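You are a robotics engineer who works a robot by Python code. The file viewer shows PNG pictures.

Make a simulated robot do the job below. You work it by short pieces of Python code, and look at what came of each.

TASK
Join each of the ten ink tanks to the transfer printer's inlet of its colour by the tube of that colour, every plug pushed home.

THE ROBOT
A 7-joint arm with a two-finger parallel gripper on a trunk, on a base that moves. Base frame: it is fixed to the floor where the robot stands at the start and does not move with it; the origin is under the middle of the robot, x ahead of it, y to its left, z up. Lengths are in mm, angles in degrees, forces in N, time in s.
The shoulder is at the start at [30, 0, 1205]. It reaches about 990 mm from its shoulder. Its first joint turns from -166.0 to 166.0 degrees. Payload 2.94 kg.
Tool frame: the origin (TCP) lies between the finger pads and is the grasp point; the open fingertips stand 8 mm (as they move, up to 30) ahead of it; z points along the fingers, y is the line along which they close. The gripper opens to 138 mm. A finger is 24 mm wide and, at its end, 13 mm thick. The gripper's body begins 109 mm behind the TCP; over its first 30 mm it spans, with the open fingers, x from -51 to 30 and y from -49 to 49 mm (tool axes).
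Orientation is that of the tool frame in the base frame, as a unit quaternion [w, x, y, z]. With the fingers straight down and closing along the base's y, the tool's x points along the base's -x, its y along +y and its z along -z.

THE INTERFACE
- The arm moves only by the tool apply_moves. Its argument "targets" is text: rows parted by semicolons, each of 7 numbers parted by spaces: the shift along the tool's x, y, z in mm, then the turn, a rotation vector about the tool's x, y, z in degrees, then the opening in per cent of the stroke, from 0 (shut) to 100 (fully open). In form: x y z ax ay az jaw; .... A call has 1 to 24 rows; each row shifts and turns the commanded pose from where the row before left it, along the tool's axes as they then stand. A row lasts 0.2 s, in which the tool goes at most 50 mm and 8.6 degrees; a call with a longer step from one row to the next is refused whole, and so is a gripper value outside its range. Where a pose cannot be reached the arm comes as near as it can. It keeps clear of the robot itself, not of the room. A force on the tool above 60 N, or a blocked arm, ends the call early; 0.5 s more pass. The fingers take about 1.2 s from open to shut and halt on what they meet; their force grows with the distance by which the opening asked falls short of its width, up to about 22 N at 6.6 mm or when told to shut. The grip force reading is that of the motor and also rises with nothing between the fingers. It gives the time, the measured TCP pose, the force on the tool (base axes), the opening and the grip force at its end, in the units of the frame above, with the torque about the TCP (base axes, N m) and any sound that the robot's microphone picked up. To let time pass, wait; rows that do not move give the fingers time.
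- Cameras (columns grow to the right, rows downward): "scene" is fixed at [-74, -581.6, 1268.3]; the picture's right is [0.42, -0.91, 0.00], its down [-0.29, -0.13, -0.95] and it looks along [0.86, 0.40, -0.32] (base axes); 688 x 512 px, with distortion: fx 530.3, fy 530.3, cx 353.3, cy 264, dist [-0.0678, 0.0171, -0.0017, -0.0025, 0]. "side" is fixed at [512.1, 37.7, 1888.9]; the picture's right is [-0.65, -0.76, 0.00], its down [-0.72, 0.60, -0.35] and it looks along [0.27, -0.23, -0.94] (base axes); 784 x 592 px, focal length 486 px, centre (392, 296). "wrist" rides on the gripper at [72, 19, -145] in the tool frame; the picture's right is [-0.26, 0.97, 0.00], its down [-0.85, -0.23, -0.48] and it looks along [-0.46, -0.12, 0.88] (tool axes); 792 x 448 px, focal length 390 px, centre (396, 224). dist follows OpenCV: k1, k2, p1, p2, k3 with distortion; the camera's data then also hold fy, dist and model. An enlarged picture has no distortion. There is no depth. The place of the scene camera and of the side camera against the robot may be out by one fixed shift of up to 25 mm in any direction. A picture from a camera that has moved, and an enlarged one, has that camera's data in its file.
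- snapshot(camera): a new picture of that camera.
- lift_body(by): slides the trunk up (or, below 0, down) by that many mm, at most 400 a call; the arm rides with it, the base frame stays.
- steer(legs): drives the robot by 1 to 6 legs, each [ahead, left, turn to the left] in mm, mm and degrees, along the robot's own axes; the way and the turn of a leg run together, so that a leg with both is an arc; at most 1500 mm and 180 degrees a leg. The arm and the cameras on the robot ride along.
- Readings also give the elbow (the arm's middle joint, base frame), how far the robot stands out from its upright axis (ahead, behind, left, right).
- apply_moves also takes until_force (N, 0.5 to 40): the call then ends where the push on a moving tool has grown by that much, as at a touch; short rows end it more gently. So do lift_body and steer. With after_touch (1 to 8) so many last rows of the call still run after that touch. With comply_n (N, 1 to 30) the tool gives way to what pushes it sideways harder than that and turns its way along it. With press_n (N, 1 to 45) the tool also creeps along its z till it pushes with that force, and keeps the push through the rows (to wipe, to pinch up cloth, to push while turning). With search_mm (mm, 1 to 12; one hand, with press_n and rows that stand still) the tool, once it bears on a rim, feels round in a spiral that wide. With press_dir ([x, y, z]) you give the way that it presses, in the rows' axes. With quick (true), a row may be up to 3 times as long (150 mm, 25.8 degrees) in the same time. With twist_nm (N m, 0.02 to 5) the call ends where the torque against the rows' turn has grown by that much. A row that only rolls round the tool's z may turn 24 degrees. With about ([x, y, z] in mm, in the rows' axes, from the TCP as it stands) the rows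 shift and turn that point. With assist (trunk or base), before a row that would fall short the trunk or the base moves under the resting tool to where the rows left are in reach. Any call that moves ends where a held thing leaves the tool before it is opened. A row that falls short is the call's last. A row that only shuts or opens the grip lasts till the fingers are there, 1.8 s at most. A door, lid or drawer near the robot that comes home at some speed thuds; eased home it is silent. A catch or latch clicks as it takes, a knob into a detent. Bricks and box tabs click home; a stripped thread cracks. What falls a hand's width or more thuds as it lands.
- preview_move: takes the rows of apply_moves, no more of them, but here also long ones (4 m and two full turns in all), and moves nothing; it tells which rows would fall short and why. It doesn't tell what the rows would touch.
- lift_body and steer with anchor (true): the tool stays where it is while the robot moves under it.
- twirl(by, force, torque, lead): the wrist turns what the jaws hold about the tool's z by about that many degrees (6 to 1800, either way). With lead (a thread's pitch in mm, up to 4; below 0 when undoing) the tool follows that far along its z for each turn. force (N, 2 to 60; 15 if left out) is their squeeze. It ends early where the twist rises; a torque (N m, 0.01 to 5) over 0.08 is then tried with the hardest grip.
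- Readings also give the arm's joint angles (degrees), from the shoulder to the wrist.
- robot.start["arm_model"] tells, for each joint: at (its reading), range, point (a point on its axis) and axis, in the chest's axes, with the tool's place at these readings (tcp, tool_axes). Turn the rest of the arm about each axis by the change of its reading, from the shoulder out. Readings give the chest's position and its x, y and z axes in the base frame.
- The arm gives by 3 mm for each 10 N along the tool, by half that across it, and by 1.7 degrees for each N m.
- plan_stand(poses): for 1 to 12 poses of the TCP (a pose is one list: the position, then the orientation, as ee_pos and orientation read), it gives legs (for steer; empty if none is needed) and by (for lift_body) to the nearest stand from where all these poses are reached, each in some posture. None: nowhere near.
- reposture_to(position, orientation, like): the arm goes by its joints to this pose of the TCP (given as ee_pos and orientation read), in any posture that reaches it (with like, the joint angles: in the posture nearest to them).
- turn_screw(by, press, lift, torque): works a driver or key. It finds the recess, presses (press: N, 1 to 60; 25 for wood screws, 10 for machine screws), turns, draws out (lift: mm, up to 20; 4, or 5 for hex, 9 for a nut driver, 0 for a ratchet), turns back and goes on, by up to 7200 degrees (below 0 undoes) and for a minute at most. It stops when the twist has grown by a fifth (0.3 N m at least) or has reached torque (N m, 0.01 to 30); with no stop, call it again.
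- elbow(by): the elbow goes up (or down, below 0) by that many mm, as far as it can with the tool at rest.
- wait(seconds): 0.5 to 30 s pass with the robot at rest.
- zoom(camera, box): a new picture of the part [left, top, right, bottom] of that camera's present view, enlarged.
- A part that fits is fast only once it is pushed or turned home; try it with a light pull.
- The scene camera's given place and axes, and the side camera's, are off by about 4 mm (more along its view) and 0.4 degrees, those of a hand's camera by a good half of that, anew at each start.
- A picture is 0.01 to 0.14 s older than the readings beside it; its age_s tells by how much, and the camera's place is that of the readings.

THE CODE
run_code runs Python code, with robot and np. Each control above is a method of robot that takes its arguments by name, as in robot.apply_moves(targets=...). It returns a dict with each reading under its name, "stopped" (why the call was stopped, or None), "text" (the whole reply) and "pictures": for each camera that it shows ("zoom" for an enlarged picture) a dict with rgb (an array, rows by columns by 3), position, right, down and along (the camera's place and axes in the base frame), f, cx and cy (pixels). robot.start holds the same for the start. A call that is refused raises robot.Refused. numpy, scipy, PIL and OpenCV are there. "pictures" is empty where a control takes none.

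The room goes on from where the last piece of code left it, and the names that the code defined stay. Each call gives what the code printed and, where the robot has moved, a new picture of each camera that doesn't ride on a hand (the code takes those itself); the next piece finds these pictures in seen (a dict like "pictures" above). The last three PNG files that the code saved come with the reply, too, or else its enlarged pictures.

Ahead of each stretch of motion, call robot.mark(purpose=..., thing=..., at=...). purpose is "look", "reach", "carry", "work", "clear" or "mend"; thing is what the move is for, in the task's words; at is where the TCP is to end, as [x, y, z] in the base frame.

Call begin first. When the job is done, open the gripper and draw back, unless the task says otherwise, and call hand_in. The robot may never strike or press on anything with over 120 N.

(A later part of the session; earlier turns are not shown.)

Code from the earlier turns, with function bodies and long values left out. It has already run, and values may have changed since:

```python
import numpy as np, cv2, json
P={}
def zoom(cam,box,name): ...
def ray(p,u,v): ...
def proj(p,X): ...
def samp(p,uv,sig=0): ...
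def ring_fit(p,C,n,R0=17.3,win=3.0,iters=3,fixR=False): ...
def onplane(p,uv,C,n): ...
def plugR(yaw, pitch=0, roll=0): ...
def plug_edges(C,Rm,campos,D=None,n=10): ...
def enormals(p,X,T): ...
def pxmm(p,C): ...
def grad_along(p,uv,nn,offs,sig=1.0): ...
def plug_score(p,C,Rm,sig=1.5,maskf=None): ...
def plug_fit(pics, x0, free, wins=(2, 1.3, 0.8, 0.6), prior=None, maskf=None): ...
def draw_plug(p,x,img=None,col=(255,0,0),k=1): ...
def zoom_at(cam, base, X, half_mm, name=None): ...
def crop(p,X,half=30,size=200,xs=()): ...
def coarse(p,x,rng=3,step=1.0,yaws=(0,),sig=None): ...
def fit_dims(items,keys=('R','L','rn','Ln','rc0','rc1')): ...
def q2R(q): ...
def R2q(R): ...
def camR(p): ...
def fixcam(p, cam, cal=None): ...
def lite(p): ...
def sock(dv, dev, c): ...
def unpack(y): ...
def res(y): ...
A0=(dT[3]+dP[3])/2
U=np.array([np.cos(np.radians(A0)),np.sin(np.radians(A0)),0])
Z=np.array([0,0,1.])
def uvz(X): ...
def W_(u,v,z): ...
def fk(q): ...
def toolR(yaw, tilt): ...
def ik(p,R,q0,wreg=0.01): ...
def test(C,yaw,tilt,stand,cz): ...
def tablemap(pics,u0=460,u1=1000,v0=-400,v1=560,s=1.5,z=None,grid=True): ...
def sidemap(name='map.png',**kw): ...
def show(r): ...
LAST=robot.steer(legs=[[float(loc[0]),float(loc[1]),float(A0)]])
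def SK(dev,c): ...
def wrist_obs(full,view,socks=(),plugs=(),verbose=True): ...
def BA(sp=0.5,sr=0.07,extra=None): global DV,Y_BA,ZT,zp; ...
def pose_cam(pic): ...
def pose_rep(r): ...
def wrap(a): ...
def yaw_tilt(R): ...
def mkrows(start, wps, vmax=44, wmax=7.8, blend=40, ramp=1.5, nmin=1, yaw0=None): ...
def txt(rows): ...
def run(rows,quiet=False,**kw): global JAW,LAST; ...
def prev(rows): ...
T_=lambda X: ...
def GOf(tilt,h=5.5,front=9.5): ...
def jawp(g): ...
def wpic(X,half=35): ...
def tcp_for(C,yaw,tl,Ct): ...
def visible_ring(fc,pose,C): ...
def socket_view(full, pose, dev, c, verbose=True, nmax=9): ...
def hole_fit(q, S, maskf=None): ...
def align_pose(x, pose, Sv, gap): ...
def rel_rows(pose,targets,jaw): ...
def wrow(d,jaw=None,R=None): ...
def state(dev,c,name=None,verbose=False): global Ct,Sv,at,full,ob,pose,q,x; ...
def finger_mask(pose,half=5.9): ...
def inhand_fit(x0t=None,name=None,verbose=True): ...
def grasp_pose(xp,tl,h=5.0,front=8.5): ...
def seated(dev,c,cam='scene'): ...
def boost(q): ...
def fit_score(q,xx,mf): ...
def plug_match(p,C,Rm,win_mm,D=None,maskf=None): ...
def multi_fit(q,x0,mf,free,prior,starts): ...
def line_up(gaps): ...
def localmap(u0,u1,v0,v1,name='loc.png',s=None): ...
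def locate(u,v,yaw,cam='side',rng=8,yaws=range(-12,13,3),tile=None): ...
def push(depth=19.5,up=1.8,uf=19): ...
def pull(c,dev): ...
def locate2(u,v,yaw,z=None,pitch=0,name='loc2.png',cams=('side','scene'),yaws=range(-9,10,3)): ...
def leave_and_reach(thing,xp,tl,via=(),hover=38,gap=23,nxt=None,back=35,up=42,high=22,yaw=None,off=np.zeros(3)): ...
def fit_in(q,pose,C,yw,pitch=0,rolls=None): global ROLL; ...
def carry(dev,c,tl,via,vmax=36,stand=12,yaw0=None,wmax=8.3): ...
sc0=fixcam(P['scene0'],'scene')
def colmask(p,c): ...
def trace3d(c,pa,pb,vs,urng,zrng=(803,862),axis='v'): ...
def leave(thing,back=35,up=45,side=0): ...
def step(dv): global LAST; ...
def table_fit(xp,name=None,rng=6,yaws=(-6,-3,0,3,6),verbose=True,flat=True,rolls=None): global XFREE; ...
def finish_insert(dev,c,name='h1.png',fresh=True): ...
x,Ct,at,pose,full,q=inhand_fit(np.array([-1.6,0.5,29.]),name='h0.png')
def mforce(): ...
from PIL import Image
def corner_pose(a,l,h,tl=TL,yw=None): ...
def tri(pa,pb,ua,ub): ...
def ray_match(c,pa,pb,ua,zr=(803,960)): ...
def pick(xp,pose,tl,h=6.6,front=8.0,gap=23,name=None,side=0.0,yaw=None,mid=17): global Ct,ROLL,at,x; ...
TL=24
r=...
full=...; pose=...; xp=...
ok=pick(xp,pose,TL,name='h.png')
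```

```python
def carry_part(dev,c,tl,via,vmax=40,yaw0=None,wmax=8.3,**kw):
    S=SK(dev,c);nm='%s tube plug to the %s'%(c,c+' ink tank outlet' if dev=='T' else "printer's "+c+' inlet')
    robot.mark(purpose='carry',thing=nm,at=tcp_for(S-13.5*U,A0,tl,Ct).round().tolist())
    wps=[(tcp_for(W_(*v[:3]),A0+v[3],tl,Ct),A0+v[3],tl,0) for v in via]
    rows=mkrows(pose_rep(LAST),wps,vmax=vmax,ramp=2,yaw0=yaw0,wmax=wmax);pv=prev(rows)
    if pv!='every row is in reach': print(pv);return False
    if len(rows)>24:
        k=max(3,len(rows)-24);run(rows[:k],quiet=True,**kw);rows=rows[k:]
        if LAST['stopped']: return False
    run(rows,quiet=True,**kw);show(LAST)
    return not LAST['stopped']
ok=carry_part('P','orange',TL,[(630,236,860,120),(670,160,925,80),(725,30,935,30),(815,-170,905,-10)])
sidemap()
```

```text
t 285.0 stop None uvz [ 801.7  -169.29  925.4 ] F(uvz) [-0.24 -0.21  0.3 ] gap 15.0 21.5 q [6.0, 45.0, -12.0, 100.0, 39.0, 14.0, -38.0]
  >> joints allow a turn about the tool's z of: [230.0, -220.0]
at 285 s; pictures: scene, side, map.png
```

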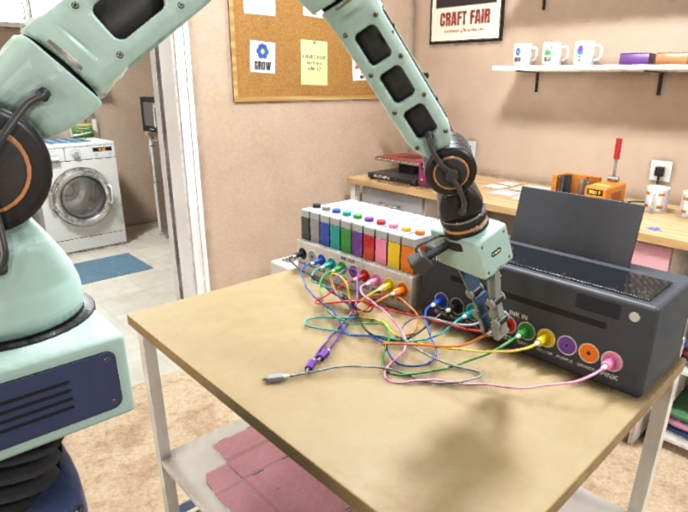

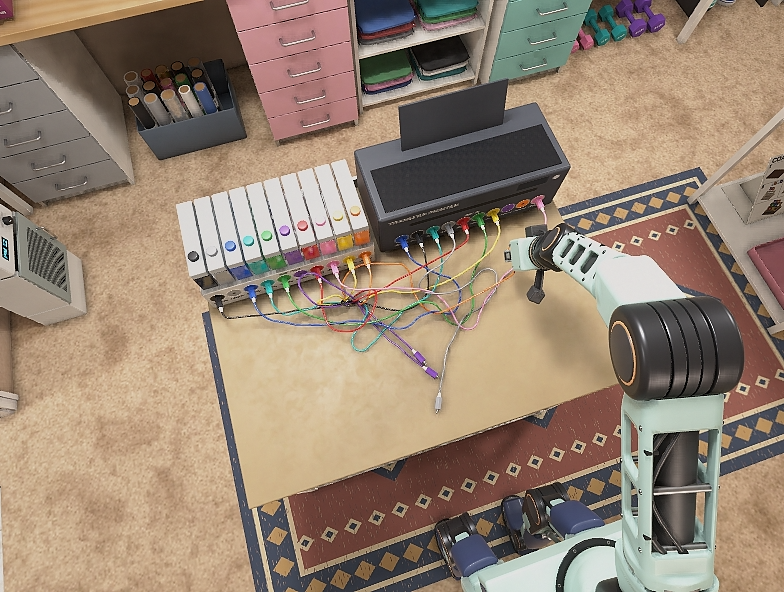

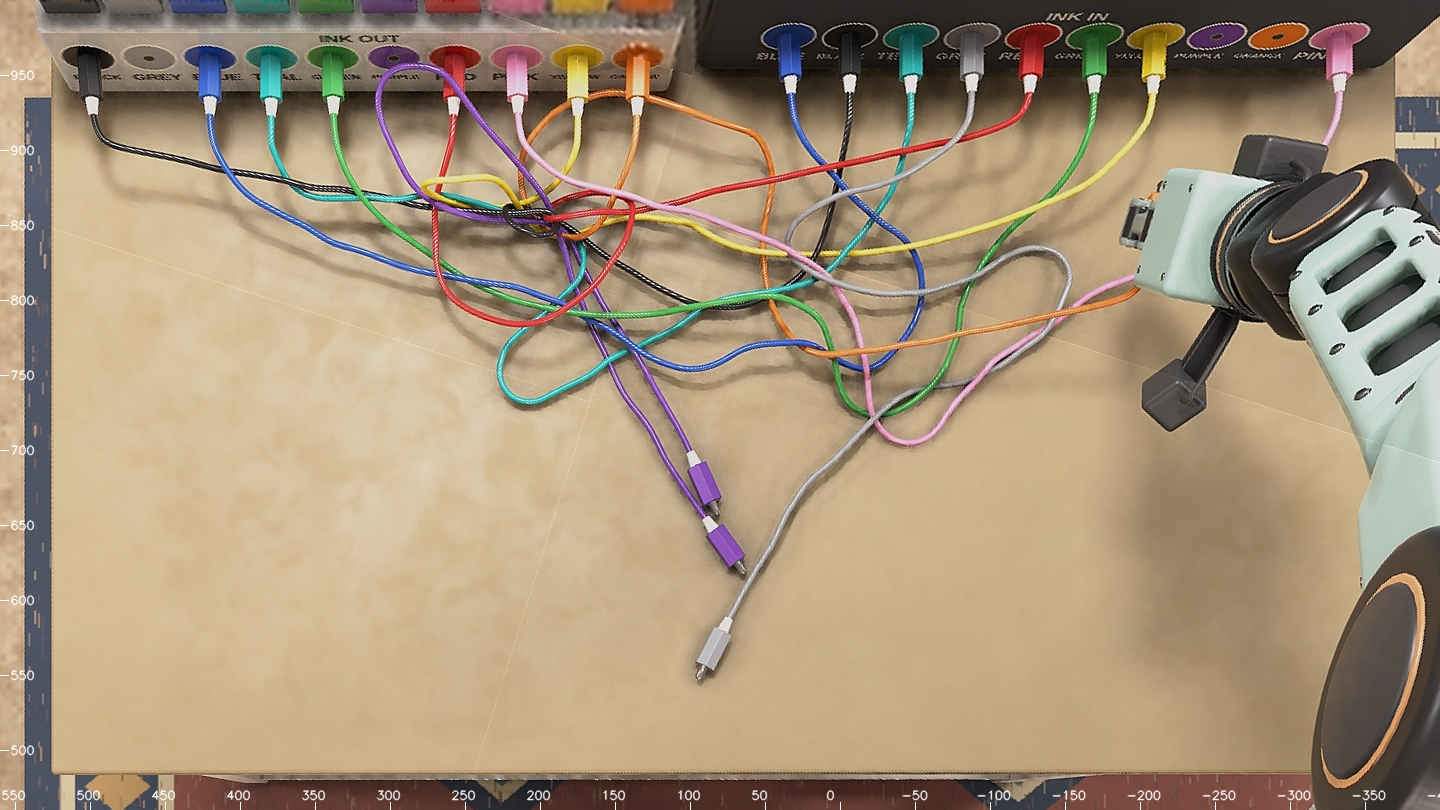

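```python
ok=carry('P','orange',TL-x[4],[(875,-240,892,-5),(910,-265,872,0)],vmax=32,stand=10)
if ok:
    e=state('P','orange','h1.png');Image.fromarray(full['rgb']).save('w.png')
```

```text
t 286.9 stop None uvz [ 904.65 -272.07  871.4 ] F(uvz) [0.72 0.62 0.7 ] gap 15.0 22.1 q [18.0, 69.0, -10.0, 60.0, 33.0, 33.0, -44.0]
  >> joints allow a turn about the tool's z of: [230.0, -170.0]
in hand [-3.36  0.82 25.97] yaw 1.48 pitch 0.19 roll 31.1 q 0.82
  tip-socket [-10.11  -0.08  -0.01] centre-socket [-32.61  -0.61  -0.09] yaw 1.4 pitch 0.2 tilt 24.1 nrings 3
at 287 s; pictures: scene, side, h1.png, w.png
```

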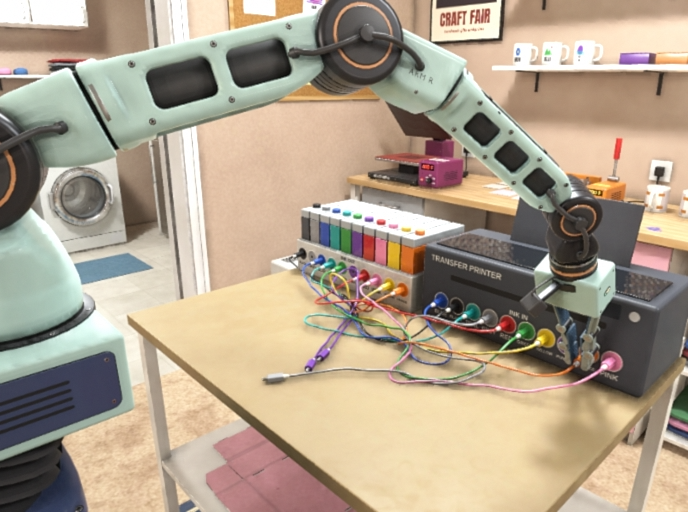

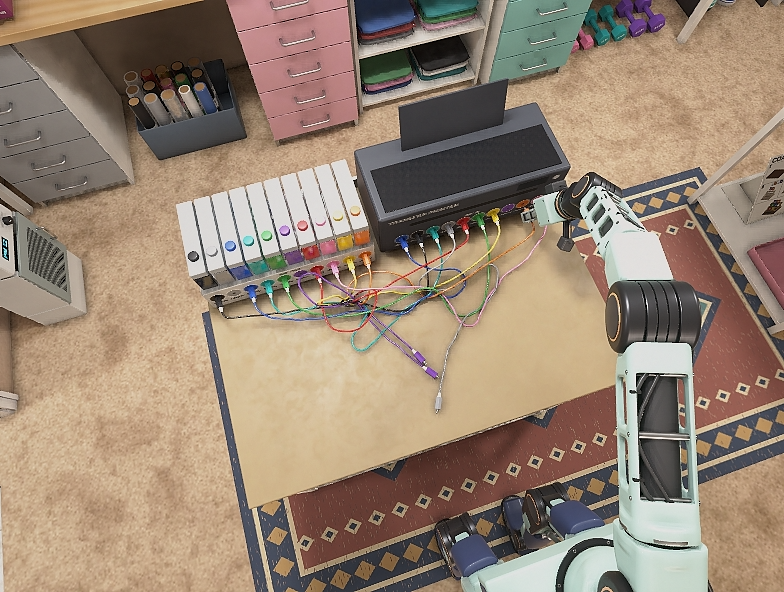

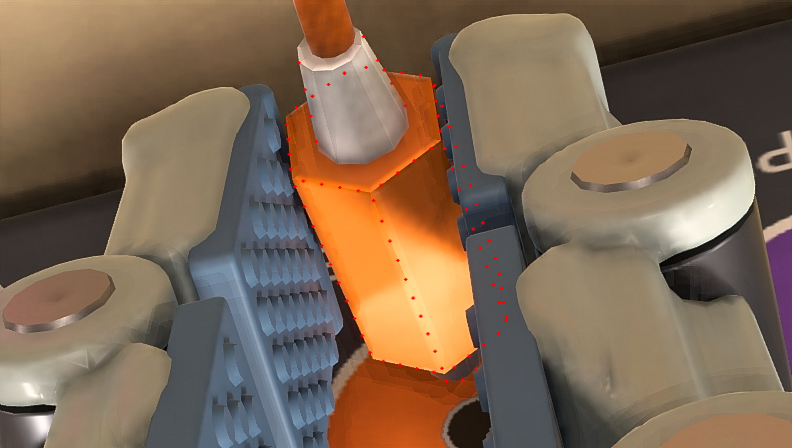

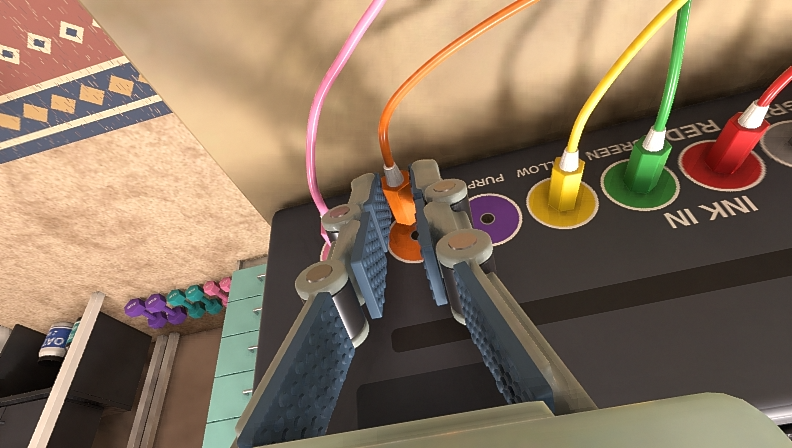

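```python
ok=finish_insert('P','orange',fresh=False);print(ok)
sidemap()
```

```text
in hand [-3.32  0.81 25.91] yaw 1.45 pitch -0.36 roll 30.4 q 0.85
  tip-socket [-1.63  0.49  0.81] centre-socket [-24.13   0.56   0.96] yaw -0.2 pitch -0.4 tilt 23.6 nrings 3
t 290.0 stop None uvz [ 926.02 -270.68  874.3 ] F(uvz) [-15.81   0.88   0.7 ] gap 15.0 22.0 q [16.0, 73.0, -13.0, 50.0, 31.0, 39.0, -38.0]
  >> joints allow a turn about the tool's z of: [220.0, -160.0] | heard: snap
in hand [-0.56  0.65 24.34] yaw 0.67 pitch -0.09 roll 30.5 q 0.86
  tip-socket [8.31 0.23 0.97] centre-socket [-14.19   0.38   1.01] yaw -0.4 pitch -0.1 tilt 23.2 nrings 3
t 291.1 stop None uvz [ 926.03 -269.92  874.1 ] F(uvz) [ 7.11 -2.06 -3.2 ] gap 15.0 22.0 q [16.0, 71.0, -12.0, 54.0, 32.0, 35.0, -40.0]
  >> mean force: [4.42, -4.33, -3.55] | joints allow a turn about the tool's z of: [220.0, -170.0]
pull holds 7.1
True
at 291 s; pictures: scene, side, map.png
```

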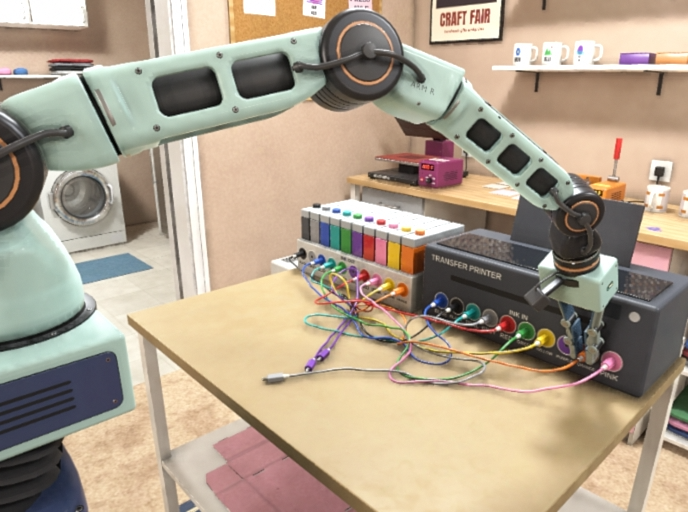

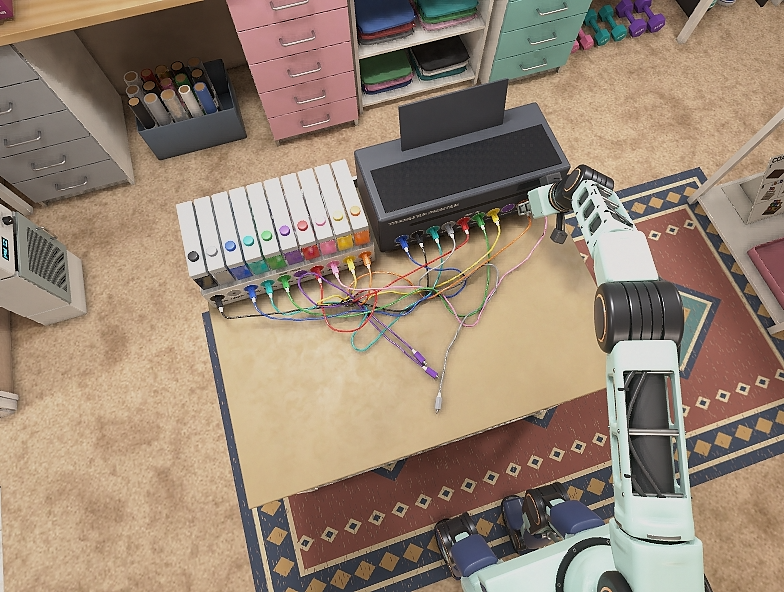

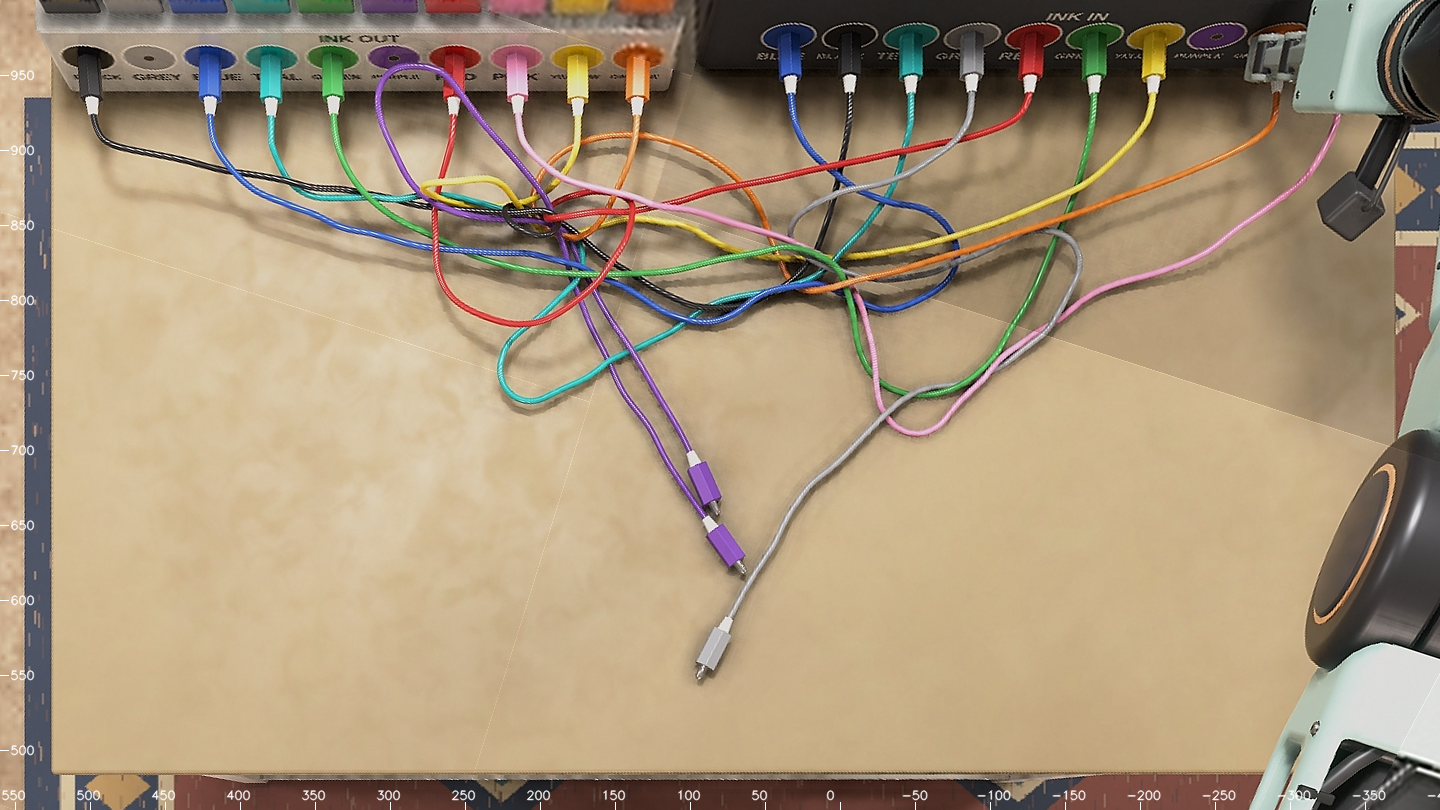

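```python
fs=fixcam(P['side0'],'side')
X0=W_(820,190,825)
zs_=fixcam(zoom_at('side',fs,X0,75),'side');zc_=fixcam(zoom_at('scene',sc0,X0,70),'scene')
Image.fromarray(zs_['rgb']).resize((1372,1036),Image.LANCZOS).save('a.png');Image.fromarray(zc_['rgb']).resize((1376,1024),Image.LANCZOS).save('b.png')
localmap(600,900,-60,300)
```

```text
at 291 s; pictures: a.png, b.png, loc.png
```

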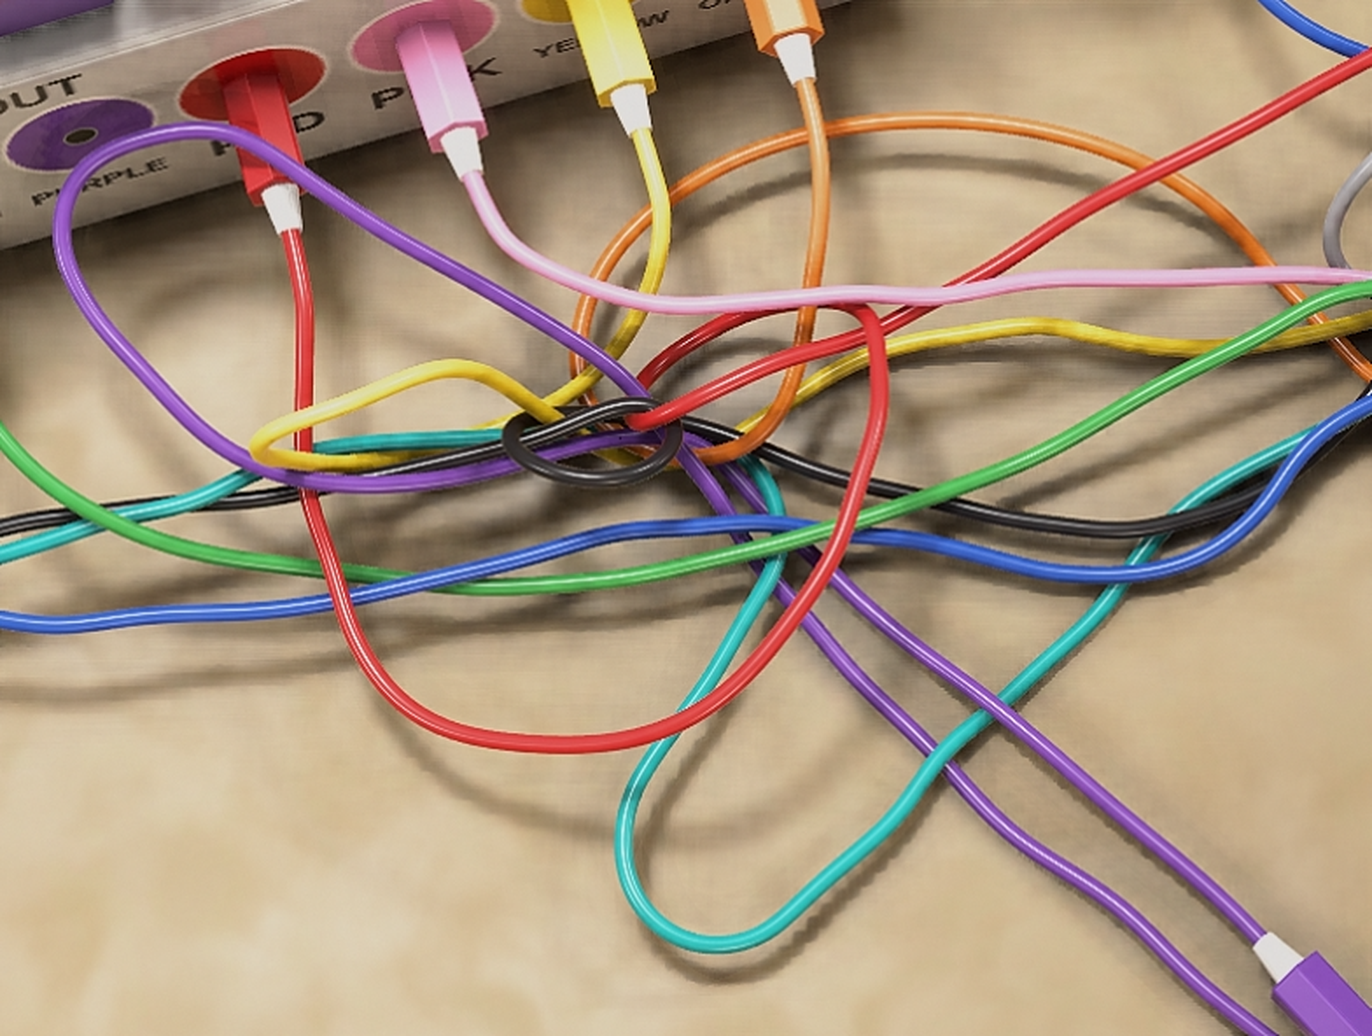

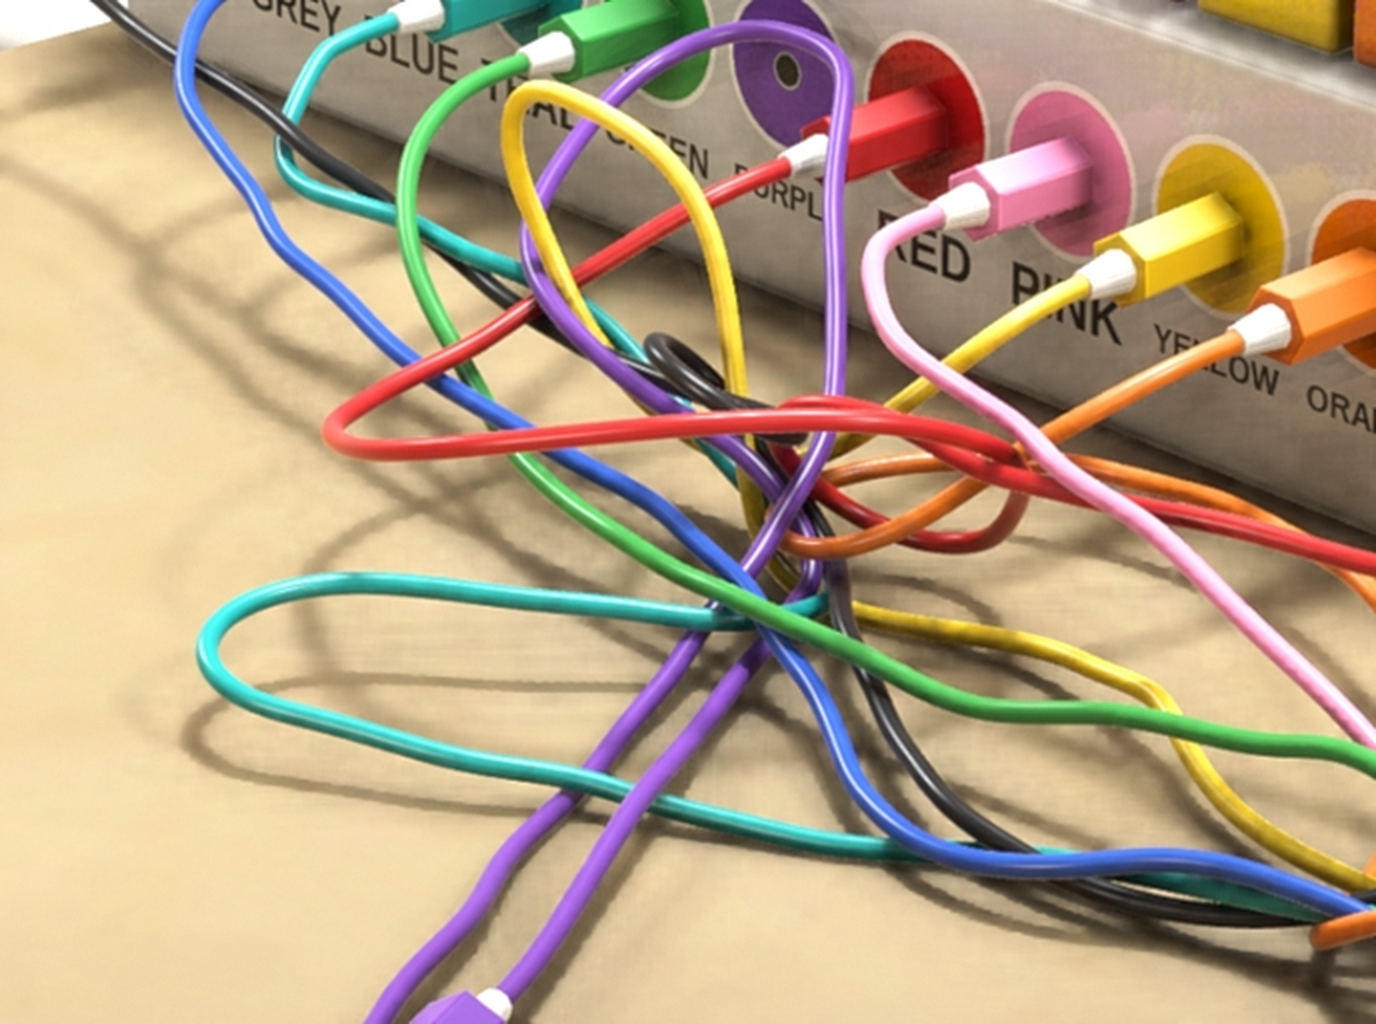

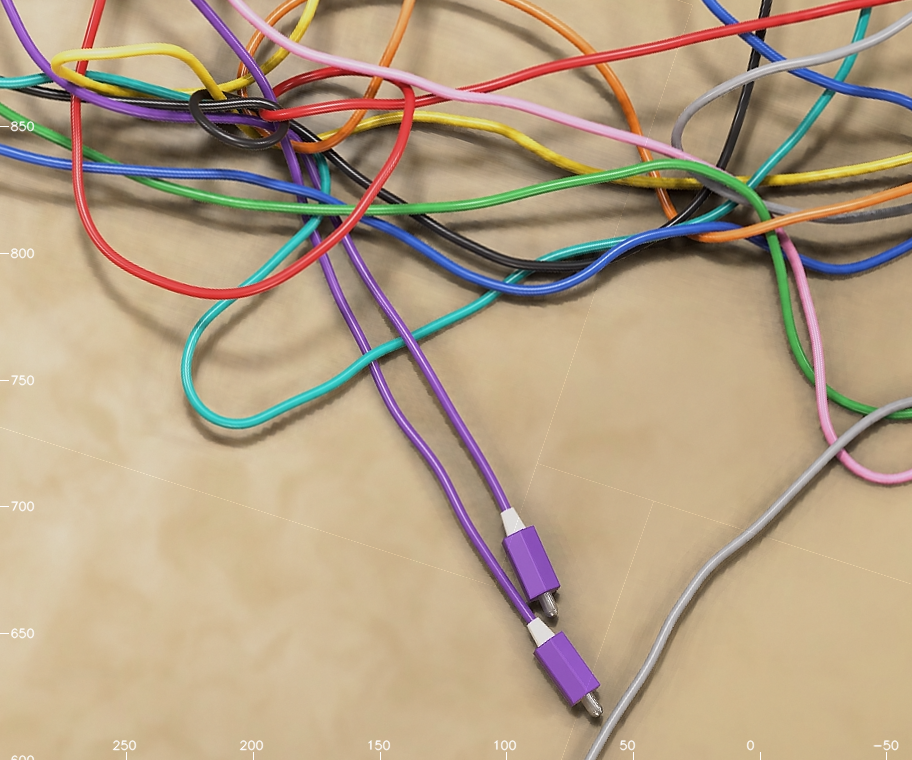

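```python
xu0=locate2(678,89,-158,cams=('side','scene'),name='l0.png')
xu1=locate2(636,76,-146,cams=('side','scene'),name='l.png')
for pt in[(620,375),(500,295),(400,235),(300,175),(215,130),(130,145),(65,220),(100,320),(200,435),(330,485),(450,470)]:
    print('purple',pt,ray_match('purple',zs_,zc_,np.array(pt)/1.75))
TL=26
p,R=pose_rep(LAST);y0,t0=yaw_tilt(R)
yw=wrap(xu1[3]-A0)+360
g=grasp_pose(xu1,TL,6.6,8)
C0=GOf(TL,6.6,8)
wps=[(p-35*U+42*Z,y0,t0,20),(W_(800,-170,950),A0+60,TL,20),(W_(690,20,945),A0+170,TL,20),(g+56*Z,A0+yw,TL,20),(g,A0+yw,TL,20)]
rows=mkrows((p,R),wps,vmax=200,wmax=25,ramp=0);print(len(rows));print(robot.preview_move(targets=txt(rows))['text'])
wps+=[(tcp_for(W_(680,260,830),A0+140,TL,C0),A0+140,TL,0),(tcp_for(W_(860,330,900),A0+40,TL,C0),A0+40,TL,0),(tcp_for(SK('T','purple')-8*U,A0,TL,C0),A0,TL,0)]
rows=mkrows((p,R),wps,vmax=200,wmax=25,ramp=0);print(len(rows));print(robot.preview_move(targets=txt(rows))['text'])
```

```text
located [676.59  90.84 807.95] yaw -155.9 pitch -0.2 roll 30 q 0.74
located [635.3   76.83 808.19] yaw -144.6 pitch 0.9 roll 32 q 0.64
purple (620, 375) [[859.0, 196.0, 826.0], [827.0, 199.0, 908.0]]
purple (500, 295) [[881.0, 217.0, 836.0], [878.0, 217.0, 842.0], [863.0, 217.0, 879.0], [861.0, 217.0, 884.0], [860.0, 217.0, 888.0], [857.0, 217.0, 895.0]]
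purple (400, 235) [[897.0, 234.0, 846.0], [896.0, 234.0, 849.0], [894.0, 234.0, 854.0], [885.0, 234.0, 873.0], [880.0, 233.0, 886.0], [877.0, 233.0, 892.0]]
purple (300, 175) [[913.0, 251.0, 856.0], [911.0, 251.0, 860.0], [905.0, 250.0, 874.0]]
purple (215, 130) [[926.0, 265.0, 862.0]]
purple (130, 145) [[945.0, 286.0, 826.0], [943.0, 286.0, 832.0], [935.0, 285.0, 848.0], [927.0, 284.0, 866.0]]
purple (65, 220) [[917.0, 302.0, 859.0]]
purple (100, 320) []
purple (200, 435) [[877.0, 289.0, 816.0]]
purple (330, 485) [[848.0, 264.0, 840.0]]
purple (450, 470) [[848.0, 238.0, 828.0], [830.0, 238.0, 874.0]]
9
every row is in reach
18
every row is in reach
at 291 s; pictures: scene, side, l0.png, l.png
```

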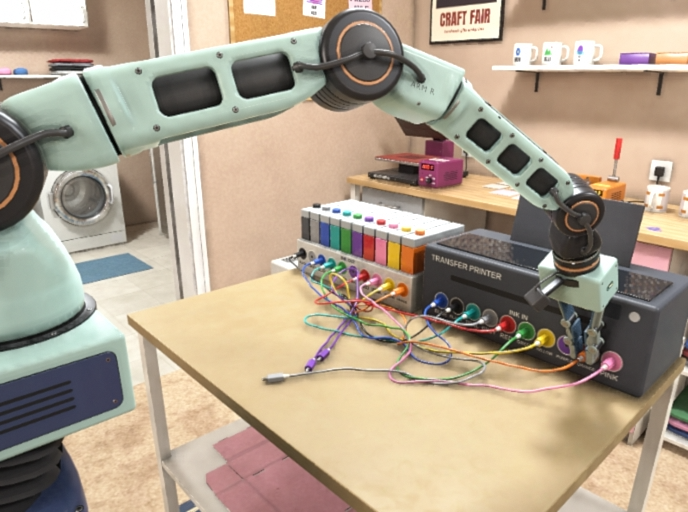

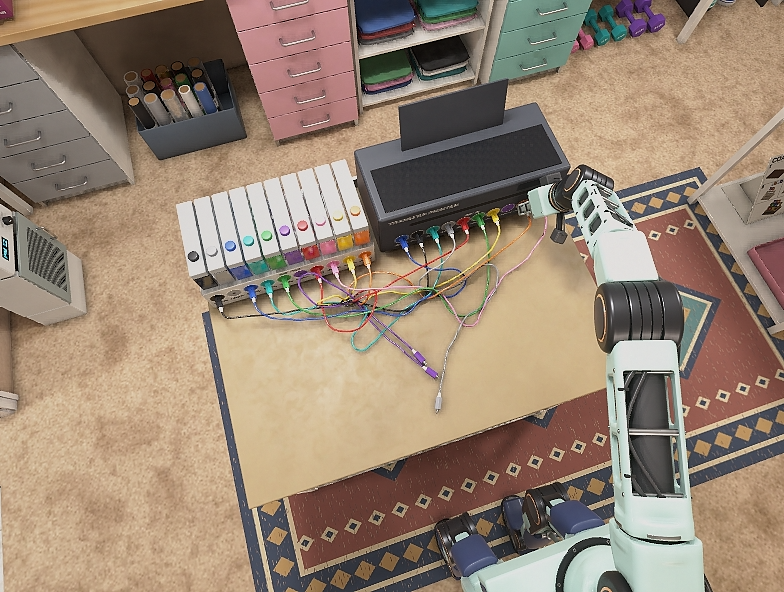

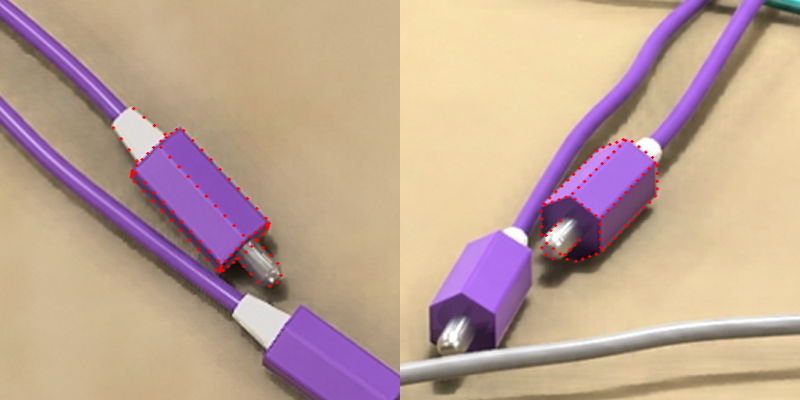

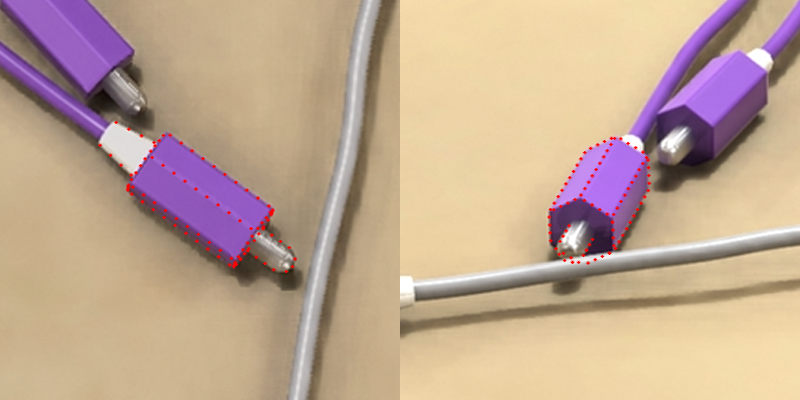

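```python
TL=26;xp=xu1.copy()
r=leave_and_reach("orange tube plug in the printer's orange inlet",xp,TL,via=[(W_(800,-170,950),A0+60,TL,jawp(23)),(W_(690,20,945),A0+175,TL,jawp(23))],nxt="purple tube plug (for the purple ink tank)",back=35,up=42,hover=34,yaw=yw)
if r and not r['stopped']:
    xp,pose,full,qq=table_fit(xp,'w.png',rng=4,yaws=(-3,0,3),rolls=(30,))
```

```text
t 299.2 stop None uvz [644.26  86.56 871.9 ] F(uvz) [-0.05 -0.13  0.4 ] gap 22.6 0.2 q [4.0, 64.0, 34.0, 83.0, -39.0, 72.0, -172.0]
  >> joints allow a turn about the tool's z of: [360.0, -10.0]
view shift [0. 0. 0.] 0 | plug [634.94  76.72 808.02] yaw -144.7 pitch 2.4 roll 29.9 q 0.79 | free [638.46  78.48 812.58] pitch -1.2 q 0.73
at 299 s; pictures: scene, side, w.png
```

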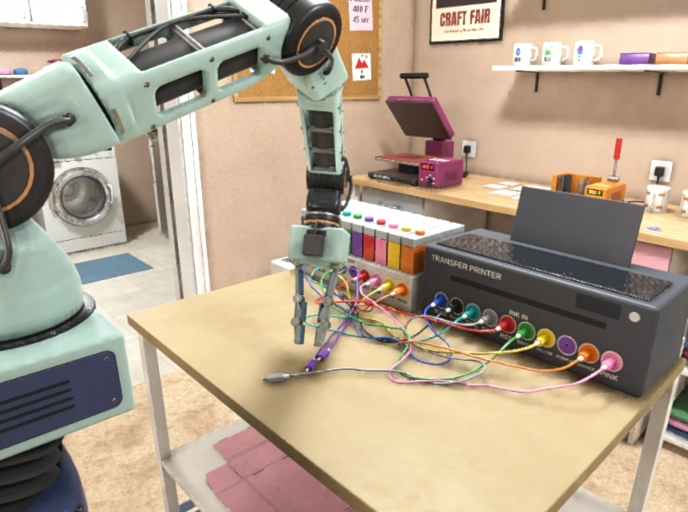

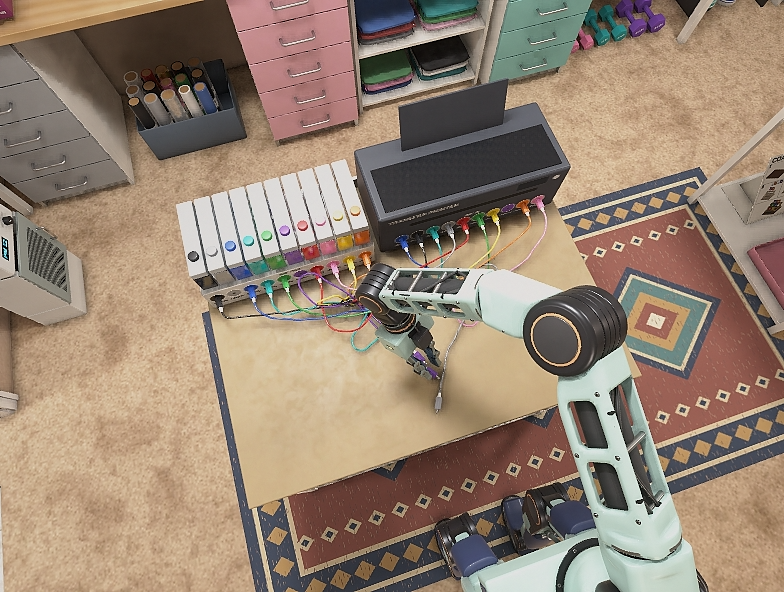

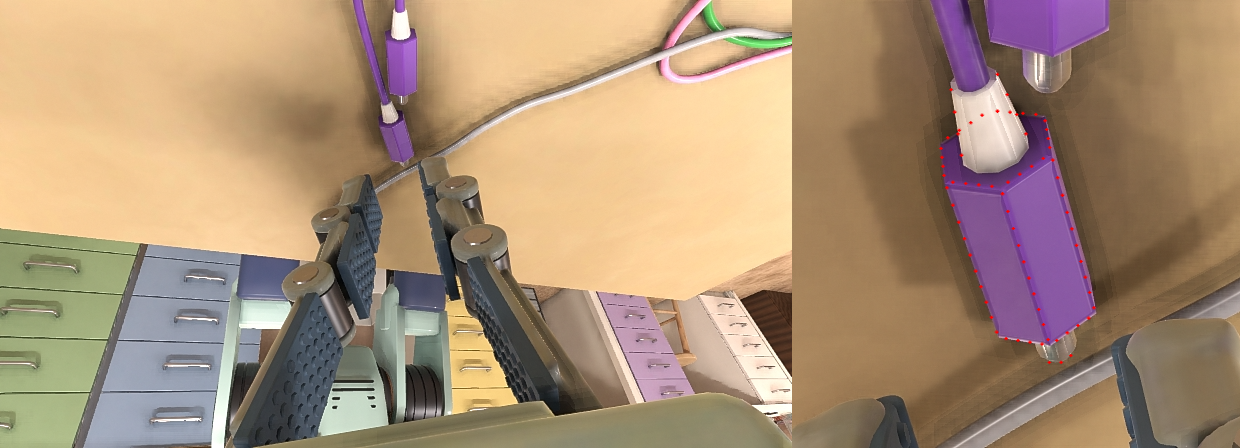

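```python
ok=pick(xp,pose,TL,name='h.png');print(ok)
```

```text
down F [-1.15  0.18  5.1 ]
NOT CLOSED
False
at 300 s; pictures: scene, side
```

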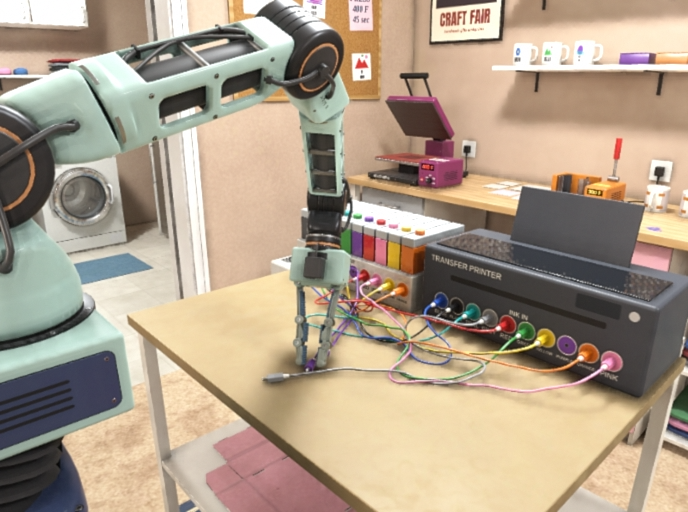

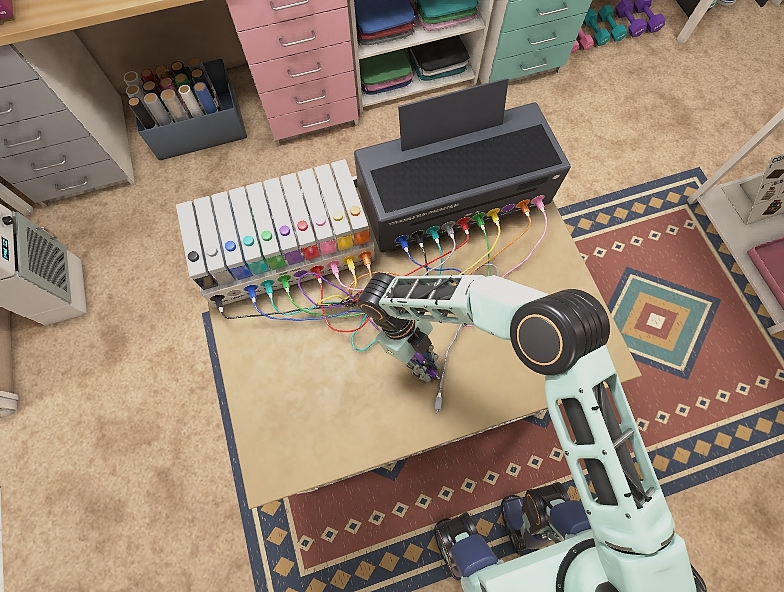

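```python
print(uvz(LAST['ee_pos']),uvz(grasp_pose(xp,TL,6.6,8)))
x2,pose,full,qq=table_fit(xp,'w.png',rng=3,yaws=(-3,0,3),rolls=(30,))
print(uvz(pose[0]),yaw_tilt(pose[1]))
zc_=zoom_at('scene',sc0,xp[:3],30);Image.fromarray(zc_['rgb']).save('b.png')
```

```text
[645.68  85.74 831.5 ] [647.24  85.41 831.84]
view shift [0. 0. 0.] 0 | plug [634.86  75.24 808.02] yaw -144.6 pitch 1.5 roll 30.5 q 0.74 | free [637.02  76.45 810.01] pitch 0.8 q 0.85
[646.77  84.19 832.66] (np.float64(-167.00963227996627), np.float64(26.000634959341046))
at 300 s; pictures: w.png, b.png
```

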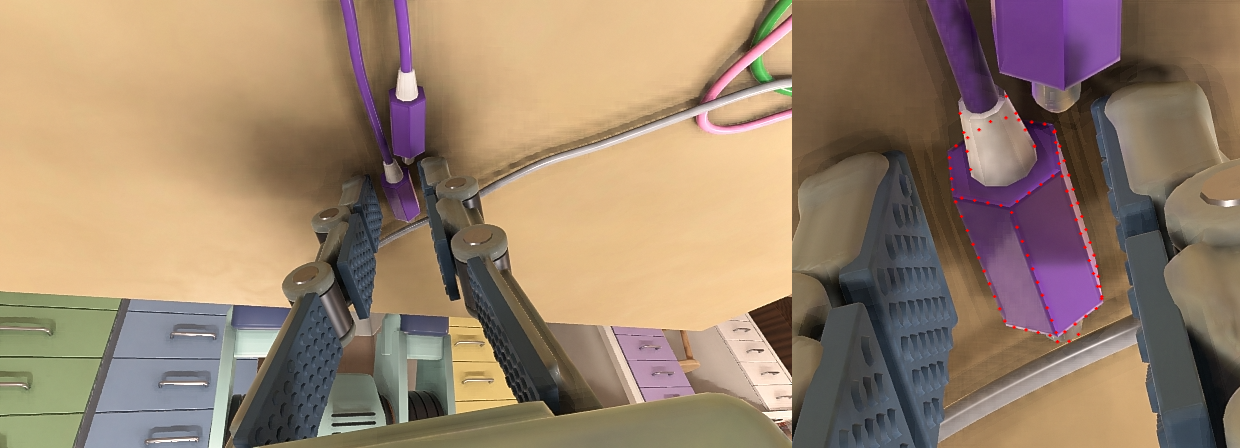

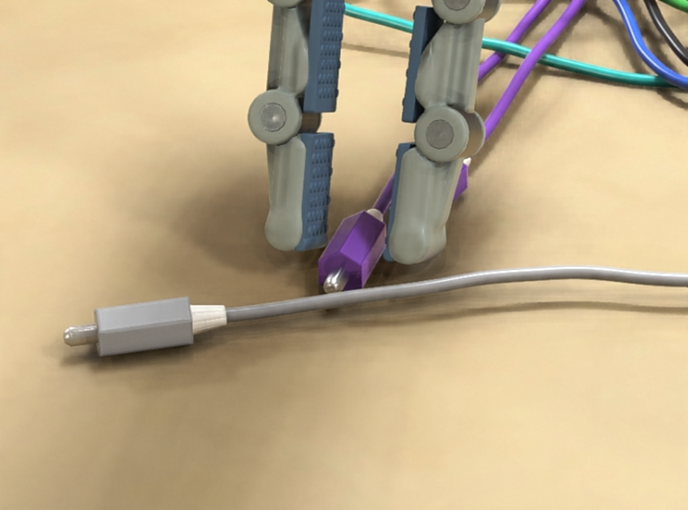

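```python
run([wrow(1.2*Z),np.zeros(7)])
x,Ct,at,po,full,q=inhand_fit(GOf(TL,7,8.5),name='h.png')
t=np.radians(TL);print('  h',round((12-Ct[0])*np.sin(t)+(28-Ct[2])*np.cos(t),1),'front',round((12+Ct[0])*np.cos(t)+(28-Ct[2])*np.sin(t),1))
```

```text
t 301.3 stop None uvz [645.83  84.83 831.4 ] F(uvz) [-0.5   0.44 -0.2 ] gap 15.3 22.1 q [2.0, 69.0, 33.0, 80.0, -41.0, 70.0, -171.0]
  >> joints allow a turn about the tool's z of: [360.0, -10.0]
in hand [-1.93  0.73 25.43] yaw 0.16 pitch 0.52 roll 31.0 q 0.79
  h 8.4 front 10.2
at 301 s; pictures: scene, side, h.png
```

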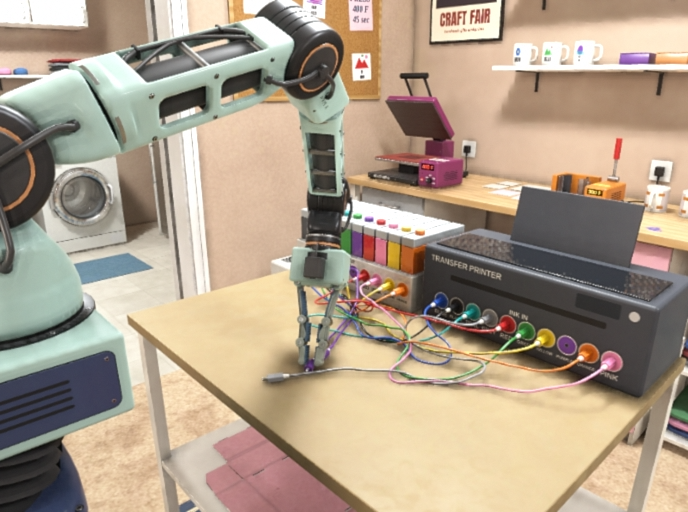

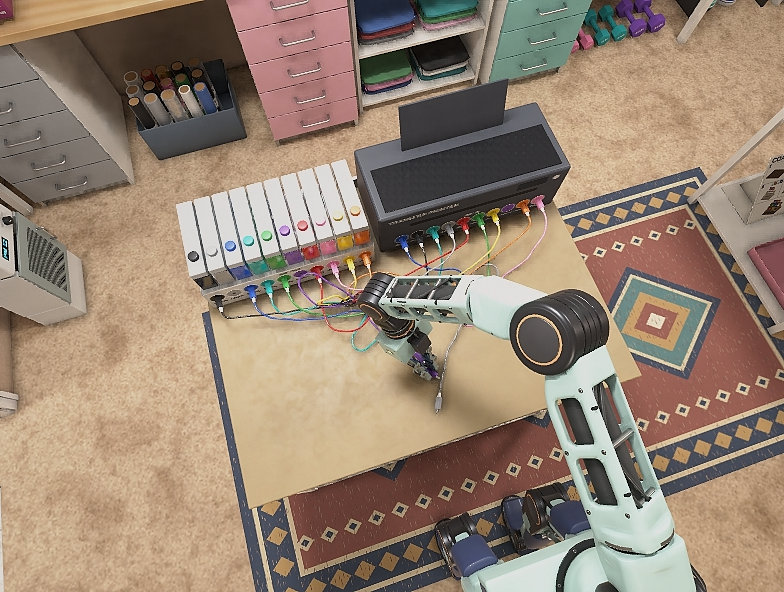

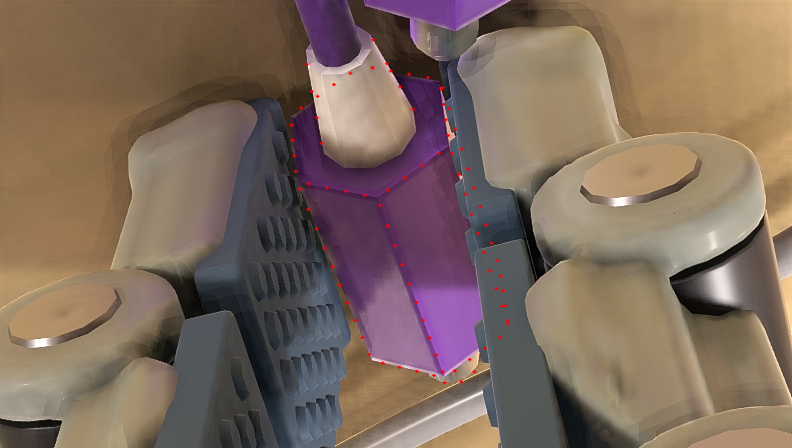

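```python
ok=carry_part('T','purple',TL,[(630,88,828,212),(578,190,832,185),(562,285,838,160),(625,365,860,128),(740,385,900,80)],vmax=42,yaw0=A0+215)
X0=W_(850,250,840)
zc_=fixcam(zoom_at('scene',sc0,X0,130),'scene');Image.fromarray(zc_['rgb']).resize((1376,1024),Image.LANCZOS).save('b.png')
localmap(620,960,20,450)
```

```text
t 305.4 stop None uvz [739.58 372.39 921.8 ] F(uvz) [0.24 0.74 0.3 ] gap 15.3 21.7 q [-15.0, 57.0, 22.0, 80.0, 6.0, 30.0, -61.0]
  >> joints allow a turn about the tool's z of: [270.0, -150.0]
at 305 s; pictures: scene, side, b.png, loc.png
```

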